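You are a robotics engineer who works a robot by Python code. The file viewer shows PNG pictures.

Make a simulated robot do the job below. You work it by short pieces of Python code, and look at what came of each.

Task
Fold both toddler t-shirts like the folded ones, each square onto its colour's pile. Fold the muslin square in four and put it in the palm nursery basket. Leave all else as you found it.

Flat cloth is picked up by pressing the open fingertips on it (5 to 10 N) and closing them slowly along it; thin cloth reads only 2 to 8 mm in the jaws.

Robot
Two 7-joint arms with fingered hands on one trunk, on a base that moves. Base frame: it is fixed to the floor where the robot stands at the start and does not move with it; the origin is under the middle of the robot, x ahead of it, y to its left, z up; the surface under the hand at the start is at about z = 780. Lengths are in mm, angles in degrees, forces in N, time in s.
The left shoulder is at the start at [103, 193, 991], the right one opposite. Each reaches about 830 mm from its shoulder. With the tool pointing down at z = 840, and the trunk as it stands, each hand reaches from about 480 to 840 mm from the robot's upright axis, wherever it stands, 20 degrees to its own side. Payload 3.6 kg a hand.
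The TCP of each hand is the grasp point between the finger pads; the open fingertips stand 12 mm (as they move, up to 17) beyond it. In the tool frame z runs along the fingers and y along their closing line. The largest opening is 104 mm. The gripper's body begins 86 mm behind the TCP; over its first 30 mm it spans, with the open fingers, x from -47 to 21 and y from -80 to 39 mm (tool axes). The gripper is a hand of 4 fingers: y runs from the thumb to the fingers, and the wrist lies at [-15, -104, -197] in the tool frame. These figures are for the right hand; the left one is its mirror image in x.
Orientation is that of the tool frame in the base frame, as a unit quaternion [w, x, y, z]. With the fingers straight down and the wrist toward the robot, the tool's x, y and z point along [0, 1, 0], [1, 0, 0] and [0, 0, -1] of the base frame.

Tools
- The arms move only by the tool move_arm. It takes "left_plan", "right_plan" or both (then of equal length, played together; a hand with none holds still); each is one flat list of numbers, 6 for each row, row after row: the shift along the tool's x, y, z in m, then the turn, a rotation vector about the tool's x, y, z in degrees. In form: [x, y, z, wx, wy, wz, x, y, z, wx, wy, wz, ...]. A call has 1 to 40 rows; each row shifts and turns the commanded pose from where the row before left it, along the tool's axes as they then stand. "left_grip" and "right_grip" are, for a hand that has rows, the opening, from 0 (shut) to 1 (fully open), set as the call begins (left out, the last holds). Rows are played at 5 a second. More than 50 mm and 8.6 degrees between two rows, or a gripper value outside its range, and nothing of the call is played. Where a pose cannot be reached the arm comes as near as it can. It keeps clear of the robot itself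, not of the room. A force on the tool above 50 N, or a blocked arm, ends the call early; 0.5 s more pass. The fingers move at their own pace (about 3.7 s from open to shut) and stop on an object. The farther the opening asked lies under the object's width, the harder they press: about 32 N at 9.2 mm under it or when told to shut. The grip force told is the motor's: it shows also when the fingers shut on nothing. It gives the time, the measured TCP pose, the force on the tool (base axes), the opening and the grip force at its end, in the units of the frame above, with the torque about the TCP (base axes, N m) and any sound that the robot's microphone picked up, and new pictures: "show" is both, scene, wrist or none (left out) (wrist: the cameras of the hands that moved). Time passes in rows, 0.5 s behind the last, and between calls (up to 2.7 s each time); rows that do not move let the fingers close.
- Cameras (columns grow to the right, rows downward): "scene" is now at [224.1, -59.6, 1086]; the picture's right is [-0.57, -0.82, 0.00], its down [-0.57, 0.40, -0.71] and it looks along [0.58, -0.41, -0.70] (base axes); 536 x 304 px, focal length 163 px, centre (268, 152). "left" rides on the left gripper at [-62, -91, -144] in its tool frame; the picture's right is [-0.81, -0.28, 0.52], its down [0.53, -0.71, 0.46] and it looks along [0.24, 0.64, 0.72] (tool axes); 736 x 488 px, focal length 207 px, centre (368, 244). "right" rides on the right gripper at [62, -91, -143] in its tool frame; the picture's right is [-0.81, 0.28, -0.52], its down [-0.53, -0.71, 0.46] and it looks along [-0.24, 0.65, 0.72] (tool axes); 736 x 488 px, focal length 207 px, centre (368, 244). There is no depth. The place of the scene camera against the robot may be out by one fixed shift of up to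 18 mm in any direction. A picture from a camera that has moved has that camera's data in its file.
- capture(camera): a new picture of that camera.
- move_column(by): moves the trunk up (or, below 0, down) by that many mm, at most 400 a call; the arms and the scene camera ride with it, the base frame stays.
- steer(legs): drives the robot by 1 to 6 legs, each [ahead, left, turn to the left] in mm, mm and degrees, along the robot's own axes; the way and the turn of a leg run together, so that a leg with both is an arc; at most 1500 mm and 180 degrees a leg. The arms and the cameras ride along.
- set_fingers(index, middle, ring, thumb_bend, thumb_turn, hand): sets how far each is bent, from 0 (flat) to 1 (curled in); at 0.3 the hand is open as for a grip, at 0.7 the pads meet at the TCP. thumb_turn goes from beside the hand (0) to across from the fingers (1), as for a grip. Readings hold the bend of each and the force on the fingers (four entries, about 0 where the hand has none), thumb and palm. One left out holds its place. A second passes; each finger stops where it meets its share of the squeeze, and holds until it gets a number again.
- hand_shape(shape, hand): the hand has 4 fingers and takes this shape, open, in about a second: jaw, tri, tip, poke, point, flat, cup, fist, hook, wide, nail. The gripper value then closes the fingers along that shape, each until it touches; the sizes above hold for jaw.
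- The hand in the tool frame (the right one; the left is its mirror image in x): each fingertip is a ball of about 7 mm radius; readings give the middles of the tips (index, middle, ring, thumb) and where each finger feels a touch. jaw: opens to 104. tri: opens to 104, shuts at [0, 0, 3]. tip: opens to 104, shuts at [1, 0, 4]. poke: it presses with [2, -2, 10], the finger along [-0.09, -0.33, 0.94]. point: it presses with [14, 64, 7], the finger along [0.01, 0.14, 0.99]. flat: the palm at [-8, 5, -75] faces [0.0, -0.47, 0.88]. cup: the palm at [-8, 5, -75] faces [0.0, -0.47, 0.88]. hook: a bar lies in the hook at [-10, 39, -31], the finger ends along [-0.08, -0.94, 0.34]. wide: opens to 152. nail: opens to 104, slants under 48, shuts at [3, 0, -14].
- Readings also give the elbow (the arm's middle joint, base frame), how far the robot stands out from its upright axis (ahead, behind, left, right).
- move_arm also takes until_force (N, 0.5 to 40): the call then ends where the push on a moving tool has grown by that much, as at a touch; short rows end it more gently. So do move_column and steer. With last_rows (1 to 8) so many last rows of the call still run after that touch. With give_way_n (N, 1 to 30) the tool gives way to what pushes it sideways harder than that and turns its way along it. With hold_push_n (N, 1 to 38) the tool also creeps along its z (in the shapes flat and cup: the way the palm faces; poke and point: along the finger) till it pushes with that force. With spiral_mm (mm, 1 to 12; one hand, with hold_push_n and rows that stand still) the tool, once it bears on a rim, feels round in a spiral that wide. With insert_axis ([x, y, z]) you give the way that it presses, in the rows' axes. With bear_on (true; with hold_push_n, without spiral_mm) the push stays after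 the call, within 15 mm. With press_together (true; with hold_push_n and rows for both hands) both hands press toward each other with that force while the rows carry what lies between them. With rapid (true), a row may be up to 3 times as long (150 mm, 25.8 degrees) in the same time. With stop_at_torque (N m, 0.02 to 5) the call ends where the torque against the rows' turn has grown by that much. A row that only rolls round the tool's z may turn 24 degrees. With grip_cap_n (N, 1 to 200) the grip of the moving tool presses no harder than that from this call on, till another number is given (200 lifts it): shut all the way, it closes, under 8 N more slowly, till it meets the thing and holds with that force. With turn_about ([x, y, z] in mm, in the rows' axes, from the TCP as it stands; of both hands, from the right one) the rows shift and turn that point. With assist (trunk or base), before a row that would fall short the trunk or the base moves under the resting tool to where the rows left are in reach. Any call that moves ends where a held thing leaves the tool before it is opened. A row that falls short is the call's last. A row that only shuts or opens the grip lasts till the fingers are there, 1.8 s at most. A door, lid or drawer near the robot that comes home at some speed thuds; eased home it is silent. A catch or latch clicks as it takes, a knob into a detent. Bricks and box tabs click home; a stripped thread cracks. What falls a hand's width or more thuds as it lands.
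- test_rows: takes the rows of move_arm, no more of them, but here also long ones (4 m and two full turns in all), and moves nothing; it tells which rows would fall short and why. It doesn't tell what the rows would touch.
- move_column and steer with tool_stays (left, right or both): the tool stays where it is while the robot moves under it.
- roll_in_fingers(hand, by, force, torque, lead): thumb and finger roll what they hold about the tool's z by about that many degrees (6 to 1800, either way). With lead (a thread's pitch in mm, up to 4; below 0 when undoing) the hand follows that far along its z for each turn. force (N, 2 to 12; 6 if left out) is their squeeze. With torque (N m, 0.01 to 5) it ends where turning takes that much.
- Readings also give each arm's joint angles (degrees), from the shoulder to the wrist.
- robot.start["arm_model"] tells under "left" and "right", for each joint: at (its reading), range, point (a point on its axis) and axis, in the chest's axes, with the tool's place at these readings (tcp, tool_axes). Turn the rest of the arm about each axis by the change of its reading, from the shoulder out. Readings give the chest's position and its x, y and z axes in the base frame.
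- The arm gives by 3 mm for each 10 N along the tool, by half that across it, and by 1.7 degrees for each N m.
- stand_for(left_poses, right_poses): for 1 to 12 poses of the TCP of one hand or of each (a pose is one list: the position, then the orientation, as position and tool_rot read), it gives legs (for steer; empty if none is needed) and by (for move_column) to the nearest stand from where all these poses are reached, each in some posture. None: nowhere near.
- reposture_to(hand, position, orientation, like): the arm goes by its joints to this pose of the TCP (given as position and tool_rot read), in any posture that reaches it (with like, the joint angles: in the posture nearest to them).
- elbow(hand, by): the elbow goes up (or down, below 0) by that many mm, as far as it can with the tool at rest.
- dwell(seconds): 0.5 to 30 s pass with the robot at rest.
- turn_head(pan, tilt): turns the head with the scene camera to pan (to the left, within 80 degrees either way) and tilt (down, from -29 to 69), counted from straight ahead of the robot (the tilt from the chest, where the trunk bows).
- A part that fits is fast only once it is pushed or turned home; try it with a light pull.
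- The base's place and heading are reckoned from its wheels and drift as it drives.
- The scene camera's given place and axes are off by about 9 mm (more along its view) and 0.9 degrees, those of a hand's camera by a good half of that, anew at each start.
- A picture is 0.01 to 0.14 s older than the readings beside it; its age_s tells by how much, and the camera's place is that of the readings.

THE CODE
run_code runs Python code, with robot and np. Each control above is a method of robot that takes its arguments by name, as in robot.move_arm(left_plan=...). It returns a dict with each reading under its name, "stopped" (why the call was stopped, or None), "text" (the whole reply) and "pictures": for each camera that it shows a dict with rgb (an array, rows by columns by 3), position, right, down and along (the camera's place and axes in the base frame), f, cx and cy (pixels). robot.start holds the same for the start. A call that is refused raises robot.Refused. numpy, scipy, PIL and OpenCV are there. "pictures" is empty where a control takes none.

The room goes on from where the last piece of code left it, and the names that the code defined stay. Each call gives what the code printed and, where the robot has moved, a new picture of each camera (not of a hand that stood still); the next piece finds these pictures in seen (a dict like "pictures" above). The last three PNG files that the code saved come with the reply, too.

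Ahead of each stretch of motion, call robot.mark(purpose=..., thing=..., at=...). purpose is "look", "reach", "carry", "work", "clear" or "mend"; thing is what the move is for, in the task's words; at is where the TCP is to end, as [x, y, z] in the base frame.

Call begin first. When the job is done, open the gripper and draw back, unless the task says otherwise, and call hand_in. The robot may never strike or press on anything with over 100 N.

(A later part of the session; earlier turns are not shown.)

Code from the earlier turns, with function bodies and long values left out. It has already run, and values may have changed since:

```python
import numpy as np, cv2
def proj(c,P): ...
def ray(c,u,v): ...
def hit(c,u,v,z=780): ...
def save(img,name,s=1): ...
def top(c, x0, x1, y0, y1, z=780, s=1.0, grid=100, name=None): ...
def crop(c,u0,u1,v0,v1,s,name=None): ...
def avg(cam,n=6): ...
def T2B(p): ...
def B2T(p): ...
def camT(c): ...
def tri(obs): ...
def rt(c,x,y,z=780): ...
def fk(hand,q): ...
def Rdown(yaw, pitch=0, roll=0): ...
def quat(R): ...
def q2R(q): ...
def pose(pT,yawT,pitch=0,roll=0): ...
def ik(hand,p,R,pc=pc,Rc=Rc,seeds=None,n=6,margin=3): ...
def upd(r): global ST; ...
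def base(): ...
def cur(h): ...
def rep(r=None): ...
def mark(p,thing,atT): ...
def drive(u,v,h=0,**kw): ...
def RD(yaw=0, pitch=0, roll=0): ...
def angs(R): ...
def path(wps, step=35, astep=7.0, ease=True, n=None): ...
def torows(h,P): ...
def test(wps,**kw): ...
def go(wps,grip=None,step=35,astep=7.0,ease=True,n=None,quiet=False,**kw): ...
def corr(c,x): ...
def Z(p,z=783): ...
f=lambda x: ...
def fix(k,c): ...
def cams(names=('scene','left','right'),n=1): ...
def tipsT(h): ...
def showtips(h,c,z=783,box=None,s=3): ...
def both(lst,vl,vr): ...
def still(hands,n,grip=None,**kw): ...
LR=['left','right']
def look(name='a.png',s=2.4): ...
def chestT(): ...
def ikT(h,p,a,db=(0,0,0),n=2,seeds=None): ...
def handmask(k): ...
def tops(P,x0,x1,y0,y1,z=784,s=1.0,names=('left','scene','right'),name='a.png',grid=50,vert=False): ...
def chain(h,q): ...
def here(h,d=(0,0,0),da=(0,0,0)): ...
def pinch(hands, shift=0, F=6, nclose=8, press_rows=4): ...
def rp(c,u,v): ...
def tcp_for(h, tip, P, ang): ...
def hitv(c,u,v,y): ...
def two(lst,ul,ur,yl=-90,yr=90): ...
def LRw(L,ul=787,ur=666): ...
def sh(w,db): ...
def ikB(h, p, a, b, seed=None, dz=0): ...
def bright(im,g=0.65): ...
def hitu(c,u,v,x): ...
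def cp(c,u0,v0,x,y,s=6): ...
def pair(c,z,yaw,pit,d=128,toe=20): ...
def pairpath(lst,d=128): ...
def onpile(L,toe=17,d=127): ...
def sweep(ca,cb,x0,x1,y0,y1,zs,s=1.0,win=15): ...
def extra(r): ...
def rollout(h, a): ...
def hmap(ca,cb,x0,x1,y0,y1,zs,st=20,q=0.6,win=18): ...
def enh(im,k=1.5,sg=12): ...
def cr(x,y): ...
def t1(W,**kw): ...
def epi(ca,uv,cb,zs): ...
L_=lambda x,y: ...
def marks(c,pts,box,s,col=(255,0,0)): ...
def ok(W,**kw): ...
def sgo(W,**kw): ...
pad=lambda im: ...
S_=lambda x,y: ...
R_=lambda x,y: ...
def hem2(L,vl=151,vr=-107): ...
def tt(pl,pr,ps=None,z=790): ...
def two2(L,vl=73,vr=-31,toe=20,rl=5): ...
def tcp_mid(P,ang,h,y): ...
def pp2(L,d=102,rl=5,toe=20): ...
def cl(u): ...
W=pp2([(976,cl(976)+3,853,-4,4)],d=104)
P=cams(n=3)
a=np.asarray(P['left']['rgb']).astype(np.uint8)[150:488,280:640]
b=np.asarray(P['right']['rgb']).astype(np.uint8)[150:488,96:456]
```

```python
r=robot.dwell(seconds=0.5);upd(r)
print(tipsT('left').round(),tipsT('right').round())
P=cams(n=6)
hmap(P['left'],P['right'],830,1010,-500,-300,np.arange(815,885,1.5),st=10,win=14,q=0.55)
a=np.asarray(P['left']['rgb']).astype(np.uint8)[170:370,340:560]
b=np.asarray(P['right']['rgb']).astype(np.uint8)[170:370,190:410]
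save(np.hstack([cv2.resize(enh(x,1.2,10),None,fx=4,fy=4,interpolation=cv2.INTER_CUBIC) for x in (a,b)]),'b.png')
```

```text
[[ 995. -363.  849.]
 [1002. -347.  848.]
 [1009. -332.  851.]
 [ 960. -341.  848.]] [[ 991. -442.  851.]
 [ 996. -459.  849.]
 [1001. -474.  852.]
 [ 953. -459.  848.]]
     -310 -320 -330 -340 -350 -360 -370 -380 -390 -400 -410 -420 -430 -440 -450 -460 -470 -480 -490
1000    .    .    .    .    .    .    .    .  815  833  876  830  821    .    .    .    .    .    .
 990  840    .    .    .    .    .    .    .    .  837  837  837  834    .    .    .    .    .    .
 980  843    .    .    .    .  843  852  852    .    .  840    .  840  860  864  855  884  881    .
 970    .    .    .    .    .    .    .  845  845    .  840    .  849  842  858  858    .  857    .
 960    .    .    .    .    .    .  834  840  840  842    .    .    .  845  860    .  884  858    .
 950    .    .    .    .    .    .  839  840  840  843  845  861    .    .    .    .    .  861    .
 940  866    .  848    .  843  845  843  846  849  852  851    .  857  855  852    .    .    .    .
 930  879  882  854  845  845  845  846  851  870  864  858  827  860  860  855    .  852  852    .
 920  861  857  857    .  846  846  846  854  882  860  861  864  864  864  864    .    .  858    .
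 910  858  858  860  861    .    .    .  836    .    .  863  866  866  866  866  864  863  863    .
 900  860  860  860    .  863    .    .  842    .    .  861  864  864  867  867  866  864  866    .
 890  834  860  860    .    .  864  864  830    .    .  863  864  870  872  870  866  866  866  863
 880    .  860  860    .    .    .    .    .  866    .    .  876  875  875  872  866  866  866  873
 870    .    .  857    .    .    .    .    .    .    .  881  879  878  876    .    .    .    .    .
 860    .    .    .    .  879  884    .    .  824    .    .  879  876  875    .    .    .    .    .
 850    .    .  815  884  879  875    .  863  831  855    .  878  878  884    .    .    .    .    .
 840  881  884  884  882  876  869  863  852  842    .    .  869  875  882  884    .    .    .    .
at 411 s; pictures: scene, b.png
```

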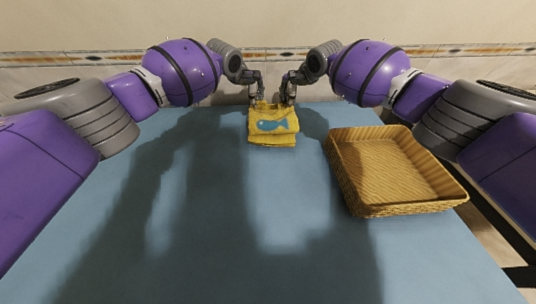

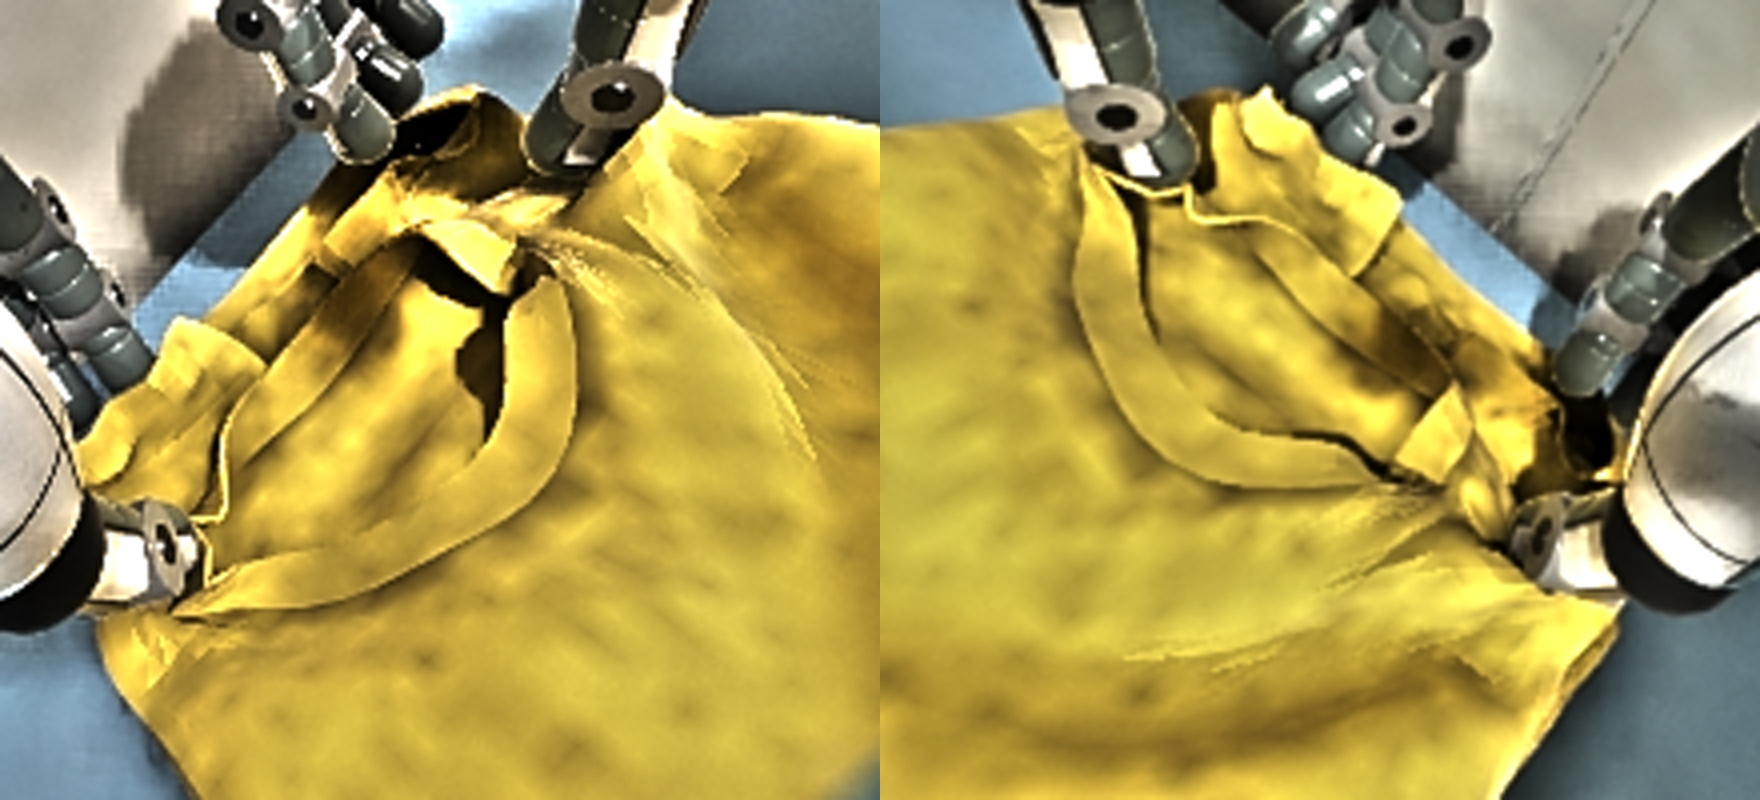

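```python
mark('work','yellow t-shirt',[945,-402,846])
W=pp2([(975,cl(975)+3,882,-4,2),(935,cl(935)+4,895,-4,-3),(903,cl(903)+4,880,-4,-5),(906,cl(906)+4,850,-4,-5)],d=110)
r=sgo(W,step=16,quiet=True)
W=pp2([(912,cl(912)+4,846,-4,-5),(938,cl(938)+4,846,-4,-4)],d=112)
r=sgo(W,step=6,until_force=3,ease=False)
print(tipsT('left').round(),tipsT('right').round())
def look3(z=845):
    global P
    P=cams(n=3)
    crop(P['scene'],200,350,80,170,9,'a.png');
    a=np.asarray(P['left']['rgb']).astype(np.uint8)[150:488,280:640]
    b=np.asarray(P['right']['rgb']).astype(np.uint8)[150:488,96:456]
    save(np.hstack([cv2.resize(x,None,fx=2.3,fy=2.3,interpolation=cv2.INTER_CUBIC) for x in (a,b)]),'b.png')
    tops(P,740,1040,-550,-250,z=z,s=1.7,name='c.png')
look3()
```

```text
l [ 941.9 -341.8  846.5] ang [-24.  -4.  -5.] F [-0.1 -0.4  0.1] w 25.5 gf 0.1 ff [0.1, 0.0, 0.0, 0.0, 0.0, 0.0]
r [ 934.2 -453.2  845.8] ang [16. -4.  5.] F [-0.4 -0.2  0.4] w 20.1 gf 0.7 ff [0.0, 0.1, 0.1, 0.0, 0.1, 0.0]
t 415.8 base [ 247.4 -351.3   -4.6] chest [ 307. -355. 1125.]
[[ 958. -355.  841.]
 [ 964. -340.  840.]
 [ 971. -325.  843.]
 [ 923. -333.  845.]] [[ 947. -443.  842.]
 [ 953. -459.  841.]
 [ 953. -476.  843.]
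 [ 918. -456.  845.]]
at 420 s; pictures: scene, right, left, a.png, b.png, c.png
```

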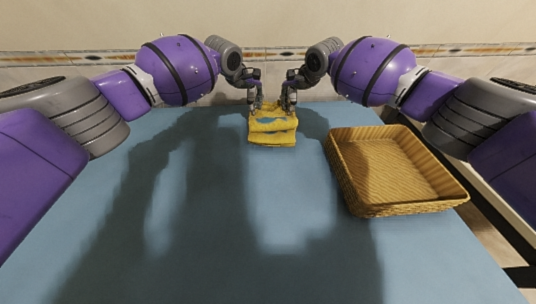

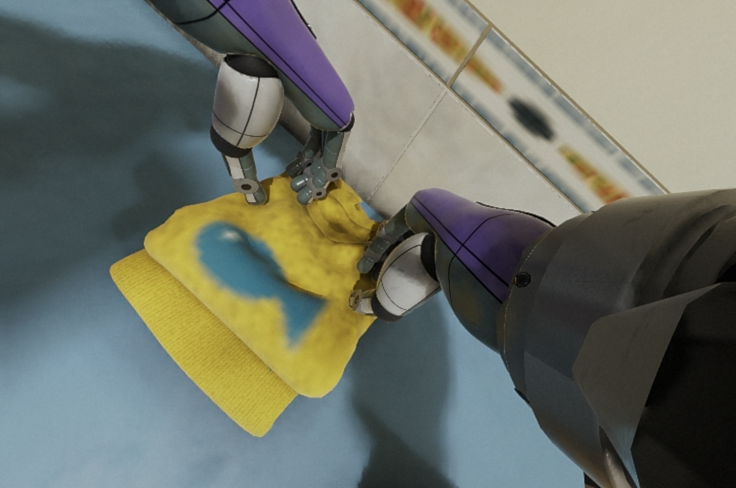

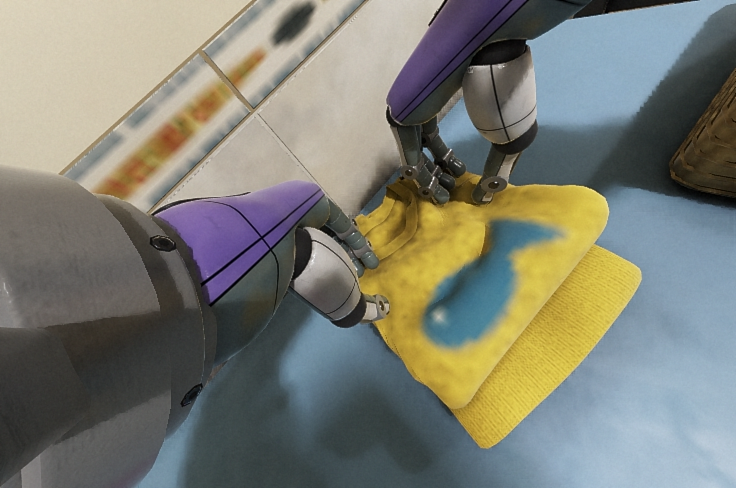

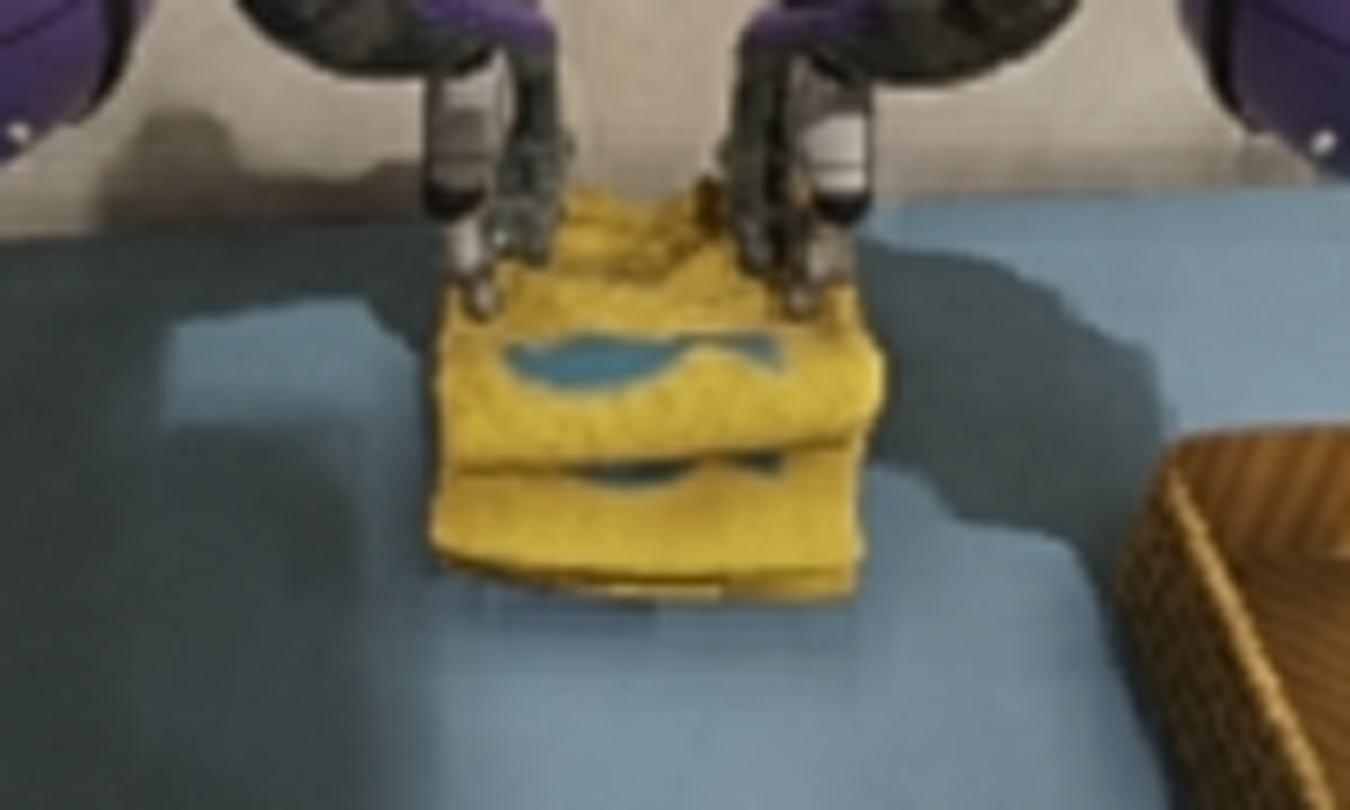

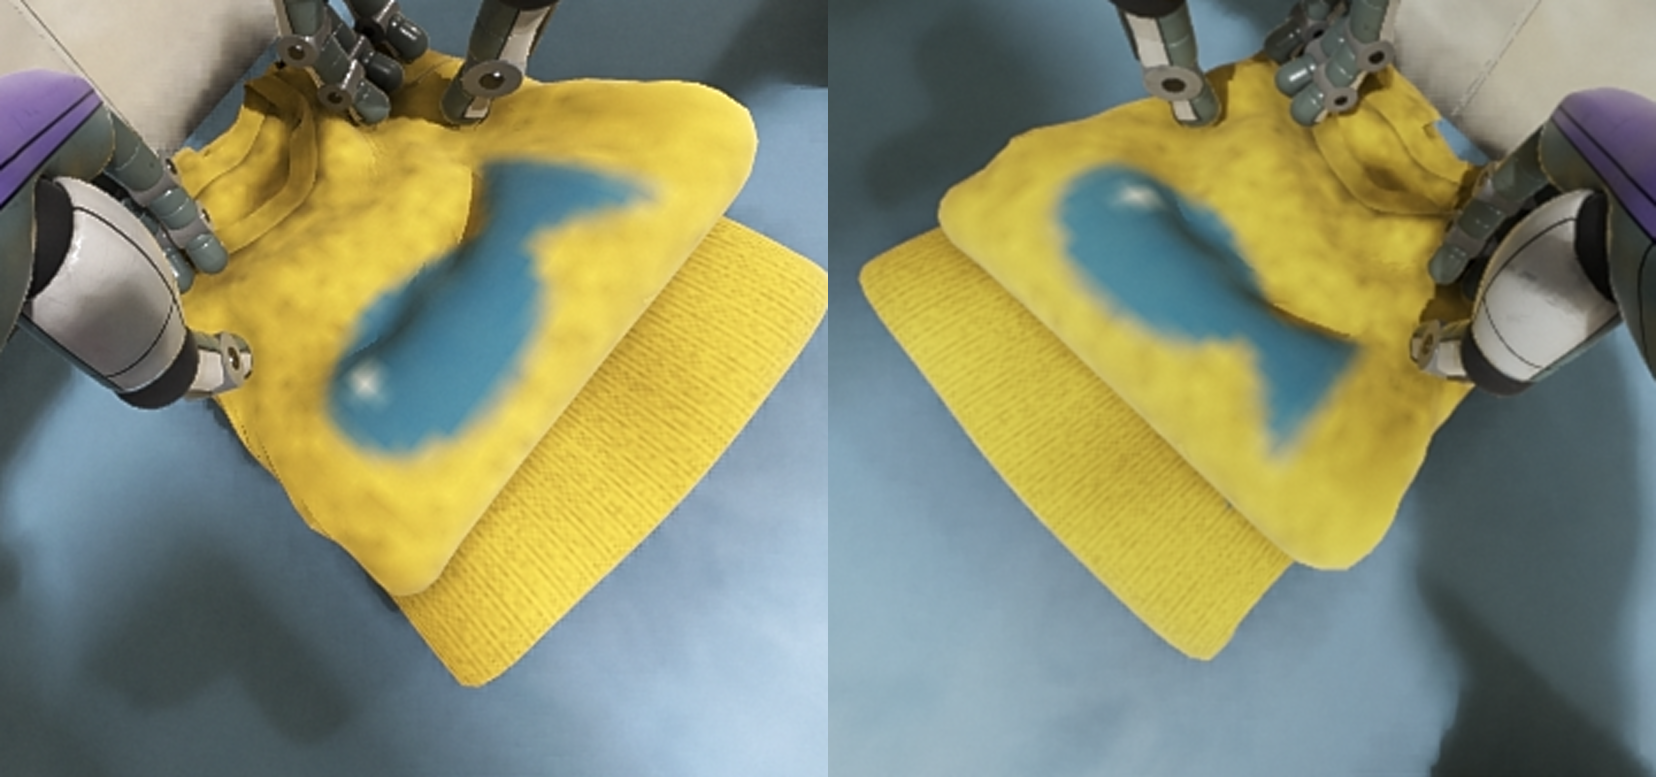

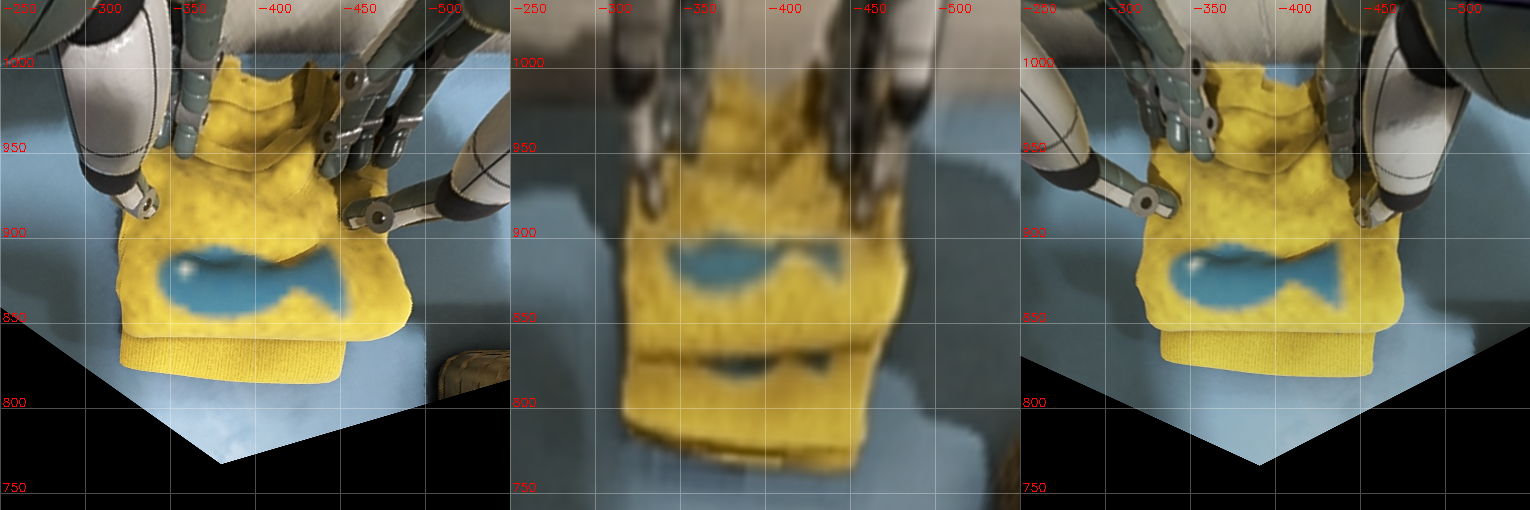

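```python
W=pp2([(940,cl(940)+4,880,-4,-3),(915,cl(915)+4,915,-4,0)],d=130)
r=sgo(W,step=18)
look3(848)
P=cams(n=6)
hmap(P['left'],P['right'],800,1020,-500,-300,np.arange(805,885,1.5),st=10,win=14,q=0.55)
a=np.asarray(P['left']['rgb']).astype(np.uint8)[190:430,330:570]
b=np.asarray(P['right']['rgb']).astype(np.uint8)[190:430,166:406]
save(np.hstack([cv2.resize(enh(x,1.0,10),None,fx=3.5,fy=3.5,interpolation=cv2.INTER_CUBIC) for x in (a,b)]),'b.png')
```

```text
l [ 919.  -331.9  914.6] ang [-24.  -0.  -5.] F [ 0.6 -0.3  0. ] w 25.5 gf 0.1 ff [0.0, 0.1, 0.0, 0.0, 0.0, 0.1]
r [ 910.5 -461.3  914.7] ang [16.  0.  5.] F [ 0.4 -0.5  0. ] w 26.2 gf 0.1 ff [0.1, 0.0, 0.0, 0.1, 0.0, 0.1]
t 421.8 base [ 247.4 -351.3   -4.6] chest [ 307. -355. 1126.]
     -310 -320 -330 -340 -350 -360 -370 -380 -390 -400 -410 -420 -430 -440 -450 -460 -470 -480 -490
1010    .    .    .  845    .    .    .  869    .    .    .    .    .    .    .    .  853    .    .
1000    .    .    .    .    .    .    .    .    .    .  821  871    .    .    .    .    .    .  880
 990    .    .    .    .  838    .  817    .    .    .  838  842    .    .    .    .    .    .  883
 980    .    .  844    .    .    .  827  826  823  817  836  845  844    .    .  812    .    .    .
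 970    .  844  847  848    .    .  842  841  836  835    .  845  847    .    .  818    .    .    .
 960    .    .  844  848  848  847  848  847  841  845  847    .  854    .    .    .    .    .    .
 950    .    .    .  848  848  848  850  850  845  847  848  853  854  853  853  854  853    .    .
 940  844    .    .  854  850  850  851  851  850  848  850  853  854  851  851  851  853    .    .
 930  853    .    .    .  850  851  853  853  851  850  850  851  851  850  851    .    .    .    .
 920  847  847  848  850  851  854  856  857  854  853  853  854  853  851  853  833    .    .    .
 910  847  848  848  851  853  856  857  859  857  856  856  856  856  856  854    .    .    .    .
 900  847  847  850  851  853  856  857  859  859  859  859  859  857  859  859    .  853  853  851
 890  845  847  847  854  857  859  857  857  856  857  860  863  862  862  862  860  856  856    .
 880  848  850  850  857  860  860  859  859  857  854  860  866  865  865  865  863  862    .    .
 870  850  850  851  857  859  860  862  866  865  863  866  868  868  868  868  865  865    .    .
 860  842  844  844  853  854  842  865  869  874  874  872  860  869  871  869  868  868    .    .
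 850    .    .  839  850  850  847    .  884  881  875  874  865  862  869    .  869  869    .    .
 840  820  821    .    .    .  881  881  884  884  884    .    .    .    .    .  869  868    .  856
 830  818  818    .    .    .  883    .    .    .    .    .  884    .    .    .  832  832  880  857
 820    .    .    .    .    .    .    .    .    .    .    .  884    .    .    .  829  829    .    .
 810  821    .    .    .    .    .    .    .    .    .    .    .    .    .    .    .  827  859    .
at 422 s; pictures: scene, right, left, a.png, c.png, b.png
```

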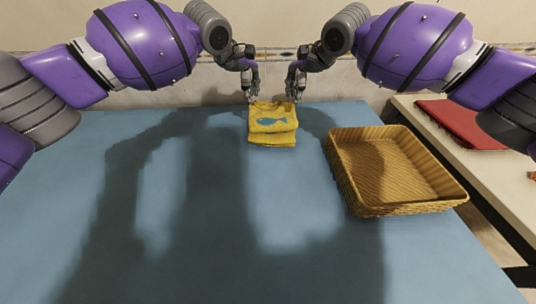

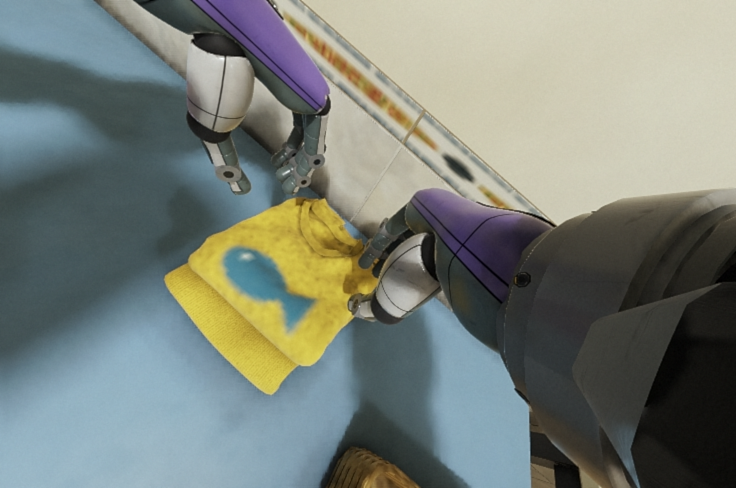

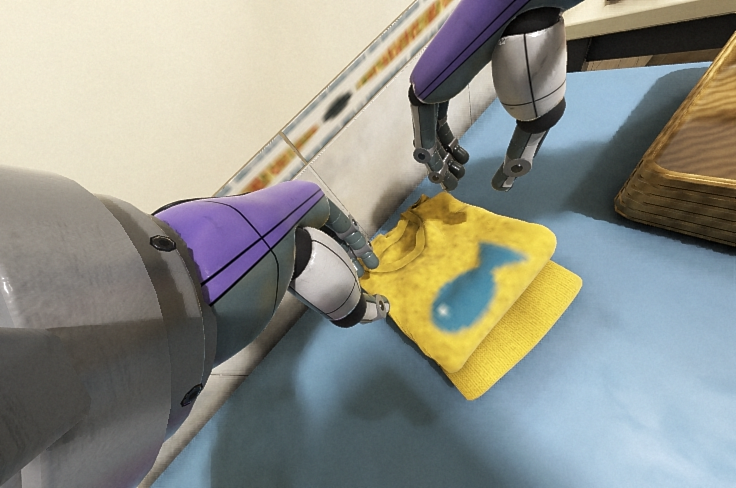

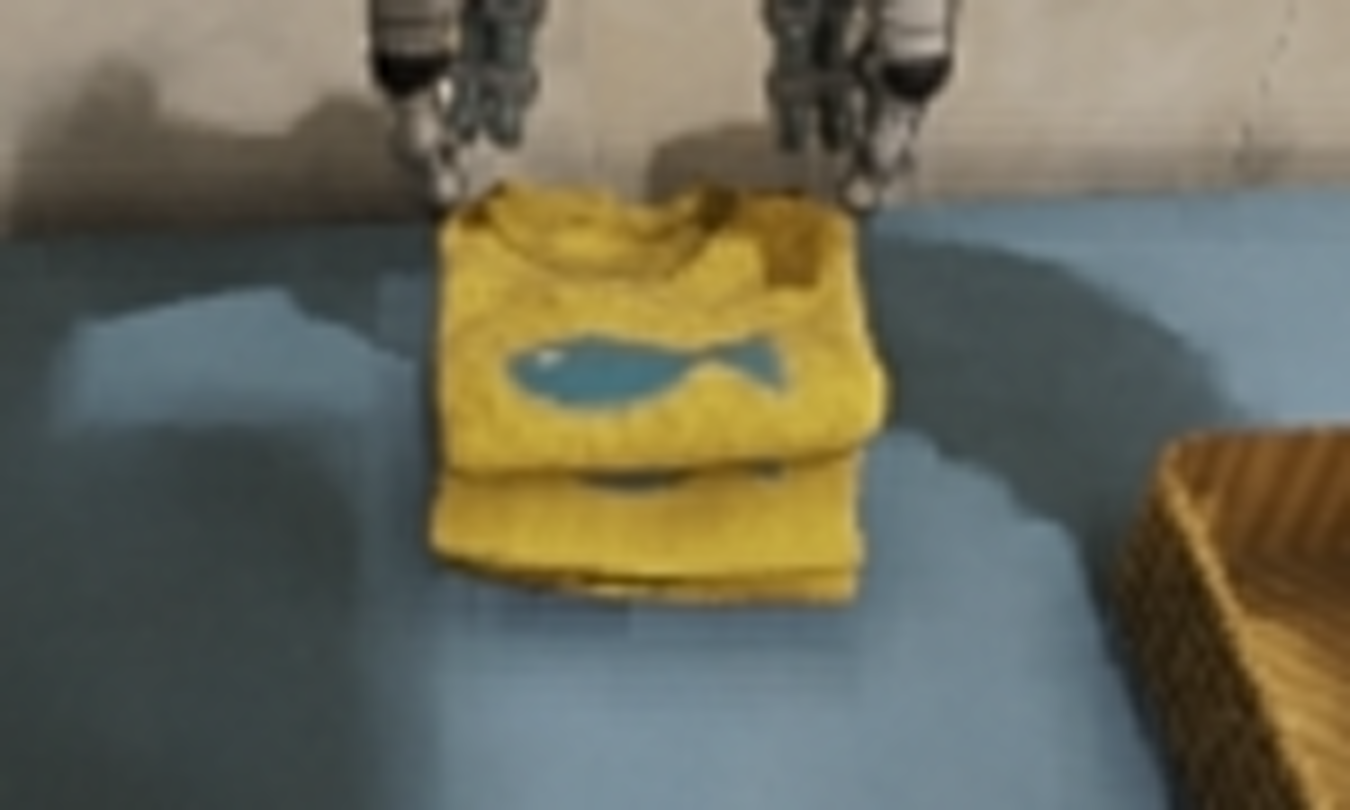

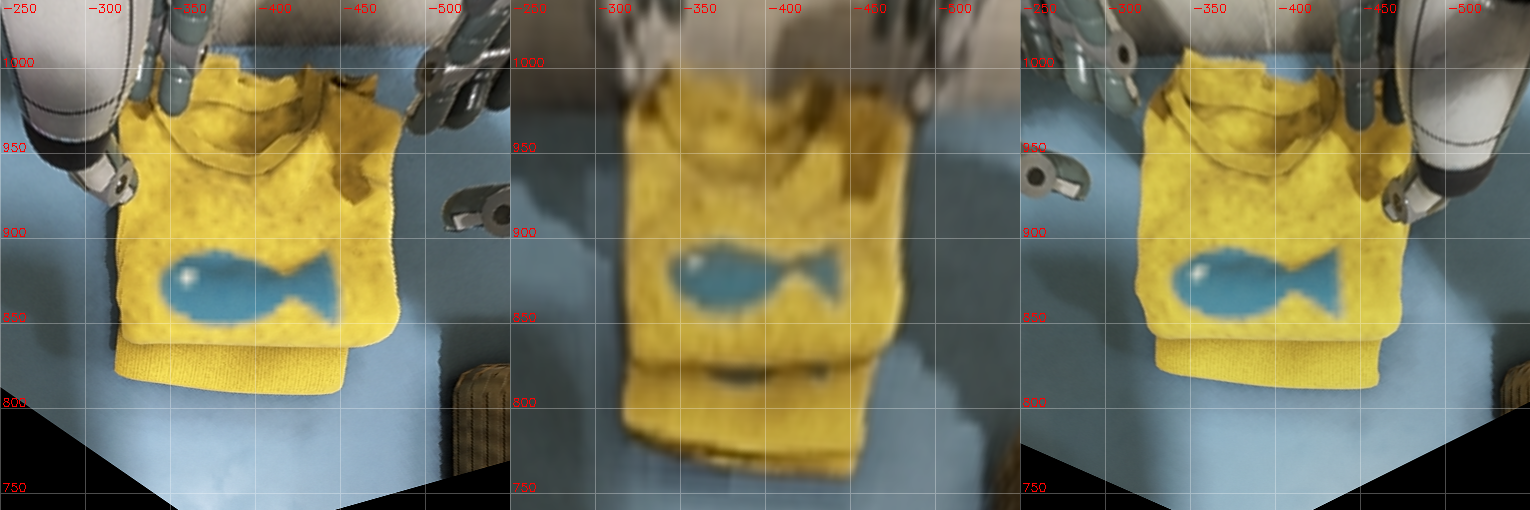

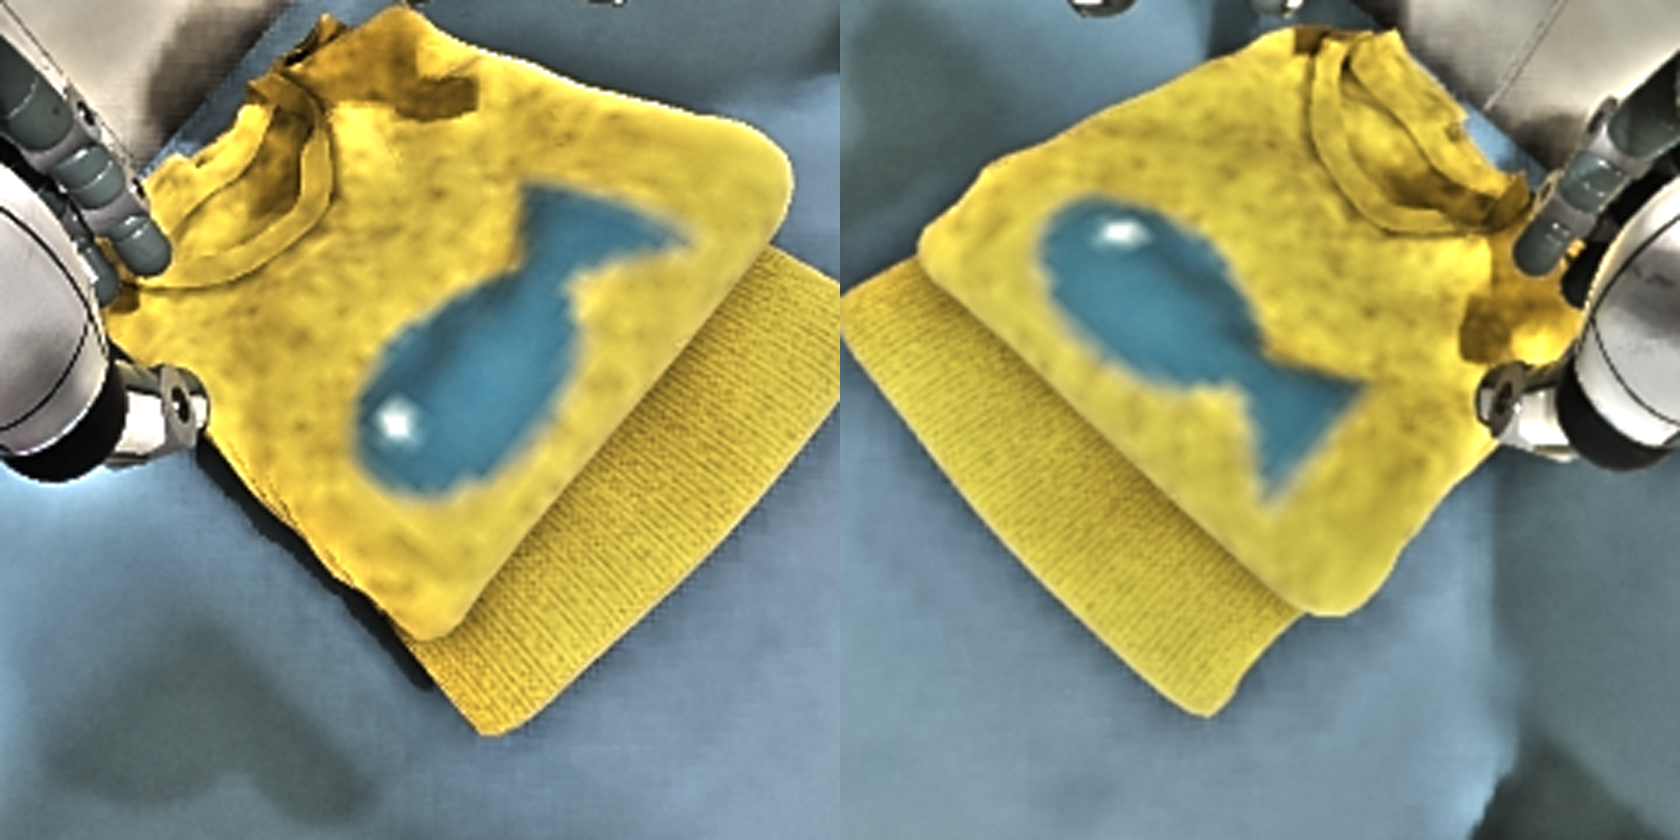

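```python
mark('work','yellow t-shirt',[838,-390,843])
W=pp2([(880,cl(880)-1,895,-4,0),(873,cl(873)-1,858,-4,0)],d=104)
r=sgo(W,step=16,quiet=True)
r=go({h:[here(h,(0,0,-22))] for h in LR},step=3,until_force=1.3,ease=False)
print(tipsT('left').round(),tipsT('right').round())
r=sgo({h:[here(h,(-34,6,0))] for h in LR},step=6,until_force=4,ease=False)
look3(845)
```

```text
STOPPED: stopped in row 6 (right hand): the force on the tool changed by as much as was asked; the commanded pose now lies on the row's line, as far along as the tool got
l [ 877.1 -346.3  848.2] ang [-24.   0.  -5.] F [ 0.5 -0.5  0.6] w 26.0 gf 0.1 ff [0.0, 0.0, 0.1, 0.1, 0.0, 0.0]
r [ 868.9 -449.4  847.3] ang [16.  0.  5.] F [ 0.1 -0.5  1. ] w 27.2 gf 0.0 ff [0.0, 0.0, 0.0, 0.0, 0.0, 0.1]
t 425.5 base [ 247.4 -351.3   -4.6] chest [ 307. -355. 1127.]
[[ 893. -360.  844.]
 [ 900. -344.  843.]
 [ 907. -329.  846.]
 [ 858. -338.  845.]] [[ 887. -438.  845.]
 [ 891. -454.  842.]
 [ 897. -469.  845.]
 [ 849. -455.  845.]]
l [ 842.8 -340.4  848.1] ang [-24.   0.  -5.] F [ 0.7 -0.4  0.1] w 26.0 gf 0.0 ff [0.1, 0.1, 0.0, 0.0, 0.0, 0.0]
r [ 835.5 -444.   847.4] ang [16.  0.  5.] F [ 1.2 -0.3  1.8] w 25.1 gf 0.1 ff [0.0, 0.0, 0.1, 0.0, 0.0, 0.0]
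t 427.4 base [ 247.4 -351.3   -4.6] chest [ 307. -355. 1127.]
at 428 s; pictures: scene, right, left, a.png, b.png, c.png
```

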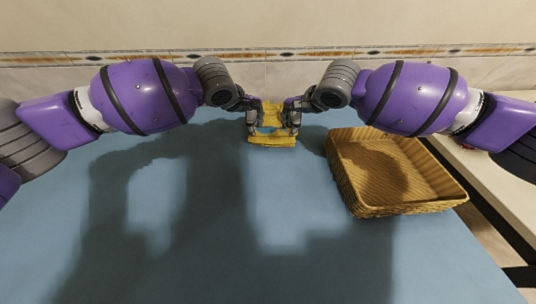

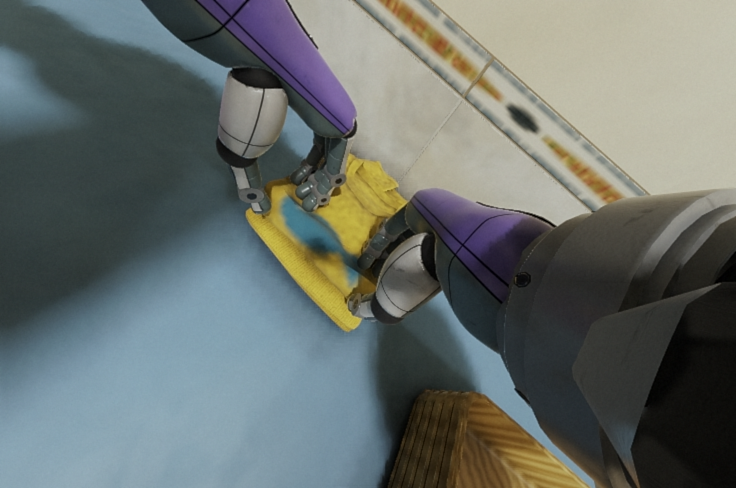

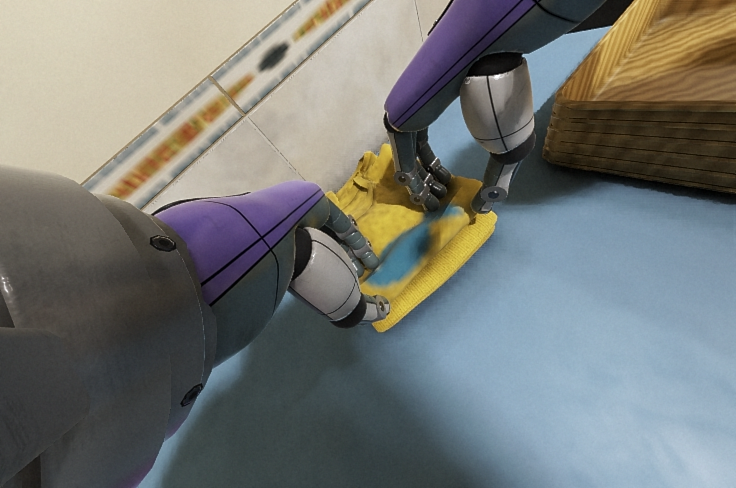

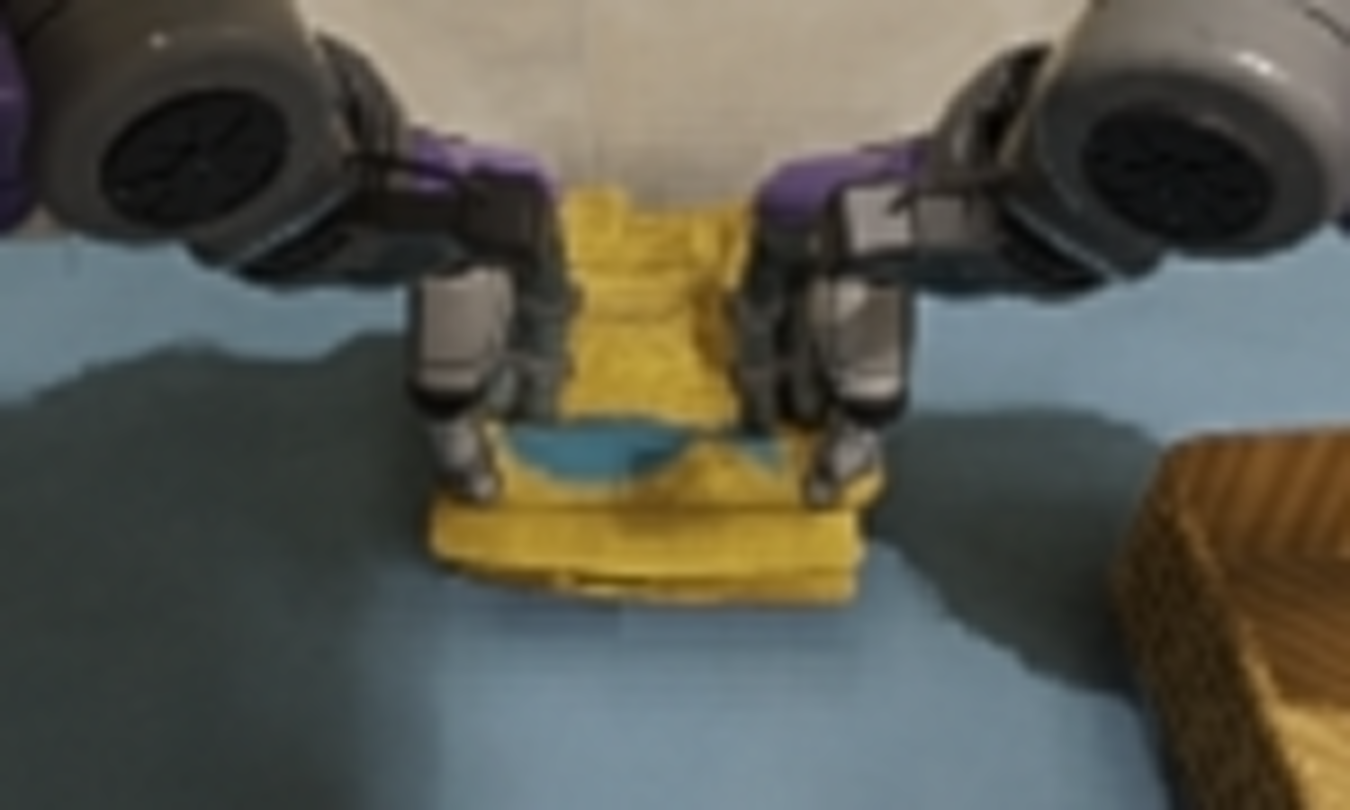

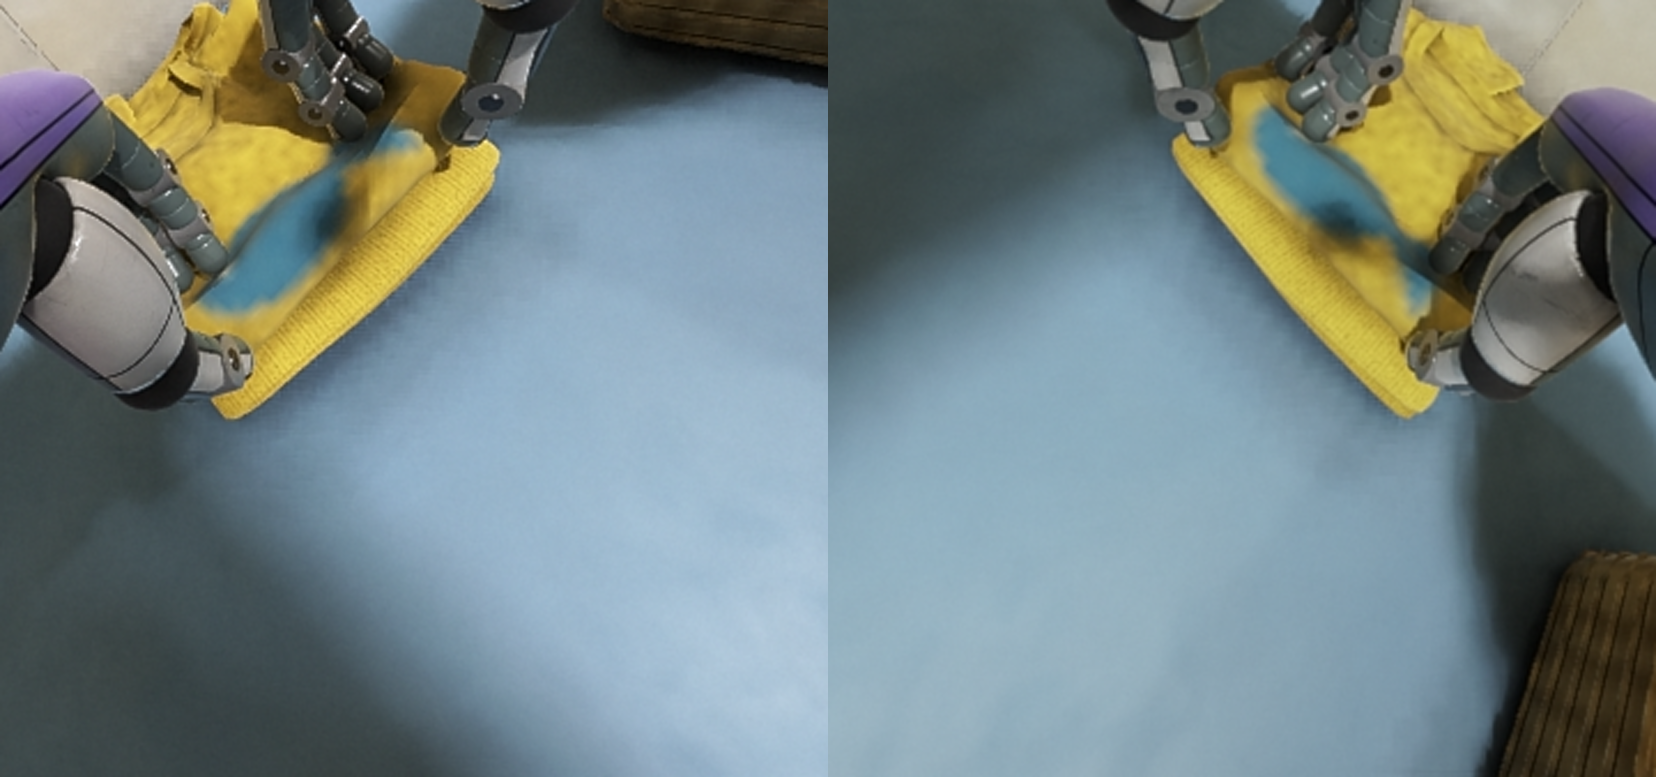

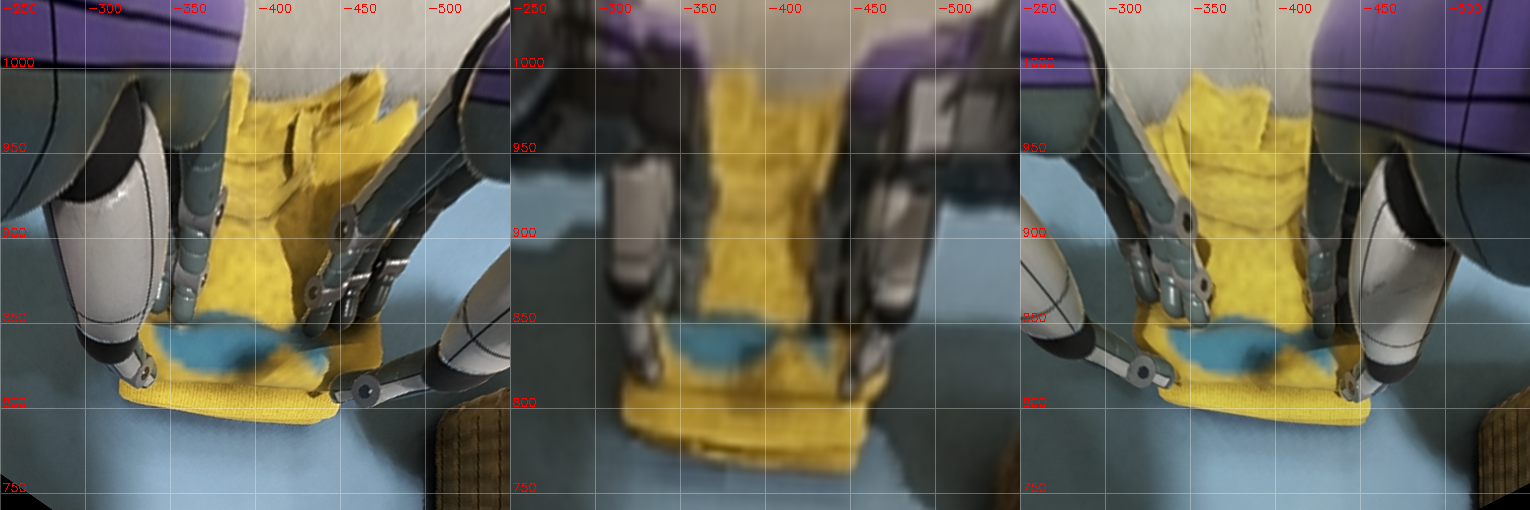

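```python
W=pp2([(839,-392,878,-4,0),(870,-394,905,-4,0),(912,-397,905,-4,0)],d=118)
mark('reach','yellow t-shirt',[912,-397,905])
r=sgo(W,step=18)
look3(848)
P=cams(n=6)
hmap(P['left'],P['right'],790,1020,-500,-300,np.arange(805,885,1.5),st=10,win=14,q=0.55)
a=np.asarray(P['left']['rgb']).astype(np.uint8)[190:450,330:590]
b=np.asarray(P['right']['rgb']).astype(np.uint8)[190:450,146:406]
save(np.hstack([cv2.resize(enh(x,1.0,10),None,fx=3.3,fy=3.3,interpolation=cv2.INTER_CUBIC) for x in (a,b)]),'b.png')
print(P['scene']['position'],P['left']['position'],P['right']['position'])
```

```text
l [ 916.3 -338.4  905.1] ang [-24.  -0.  -5.] F [ 0.3 -0.1  0. ] w 26.0 gf 0.1 ff [0.0, 0.0, 0.1, 0.1, 0.0, 0.0]
r [ 907.3 -455.3  904.9] ang [16. -0.  5.] F [ 0.3 -0.2  0.1] w 27.0 gf 0.1 ff [0.0, 0.0, 0.1, 0.1, 0.0, 0.0]
t 430.4 base [ 247.4 -351.3   -4.6] chest [ 307. -355. 1126.]
     -310 -320 -330 -340 -350 -360 -370 -380 -390 -400 -410 -420 -430 -440 -450 -460 -470 -480 -490
1010    .    .    .    .    .    .    .    .    .    .    .    .    .    .    .  856    .    .    .
1000    .    .    .    .    .    .    .    .    .    .    .    .    .    .    .  862    .    .    .
 990    .    .    .    .    .    .    .    .  842  841  836    .    .    .    .    .    .    .    .
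 980  823    .    .    .    .    .    .    .  841  809  841    .  817    .    .    .    .    .    .
 970    .    .    .  839    .    .    .    .  841  820    .    .    .    .    .    .    .    .    .
 960    .    .    .  853    .    .  818    .    .  833  832  851  856    .    .    .    .    .    .
 950    .    .    .  853    .    .  835  835  805  838  806  851  856    .    .    .    .    .    .
 940    .    .  860  850  850  848  845  839  839    .  847    .  856  856    .    .    .    .    .
 930    .    .    .    .  850  850  850  842    .  851  851    .  856  856  860  860    .    .    .
 920    .    .    .    .  851  853  854  851  850  853  854  856  856  854  862  862    .    .    .
 910  847  848    .    .  853  854  856  856  854  853  854  856  854  853  856    .    .    .    .
 900  848  848  851  851  853  854  857  857  856  856  856  856  854  854  857    .  856    .    .
 890  848  848  850  851  851  853  857  859  859  859  857  857  857  857    .  860  857  857  848
 880  848  848  850  851  850  851  854  857  859  859  859  859  859  862  863  860  860  860    .
 870  848  848  851  850  851  851  853  824  812  829  859  860  860  863  863  860  860    .    .
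 860  850  850  851  854  862  880  853  835  818  835  859  863  863  865  863  860  860    .    .
 850  851  850  851  857  860  857  857  859  839  845  826  866  865  865  865  862  860    .    .
 840    .  838  839  851  856  860  860  880  863  863  866  868  866  865  863  860  860    .  850
 830    .    .    .    .    .    .    .    .  877  871  868  850  865  866  865  859  859  857  856
 820    .    .    .    .    .    .    .    .    .    .    .    .    .    .    .  862  859  857    .
 810  824    .    .    .    .    .    .    .    .    .  884  884  877    .    .    .  859    .  866
 800  818    .    .  850    .    .    .    .    .    .  884  884  877  865  851  844    .    .  866
[ 455.90726852 -352.43879119 1199.06302754] [ 813.98470298 -346.0313762  1055.        ] [ 804.91809974 -432.46427911 1052.7       ]
at 430 s; pictures: scene, right, left, a.png, c.png, b.png
```

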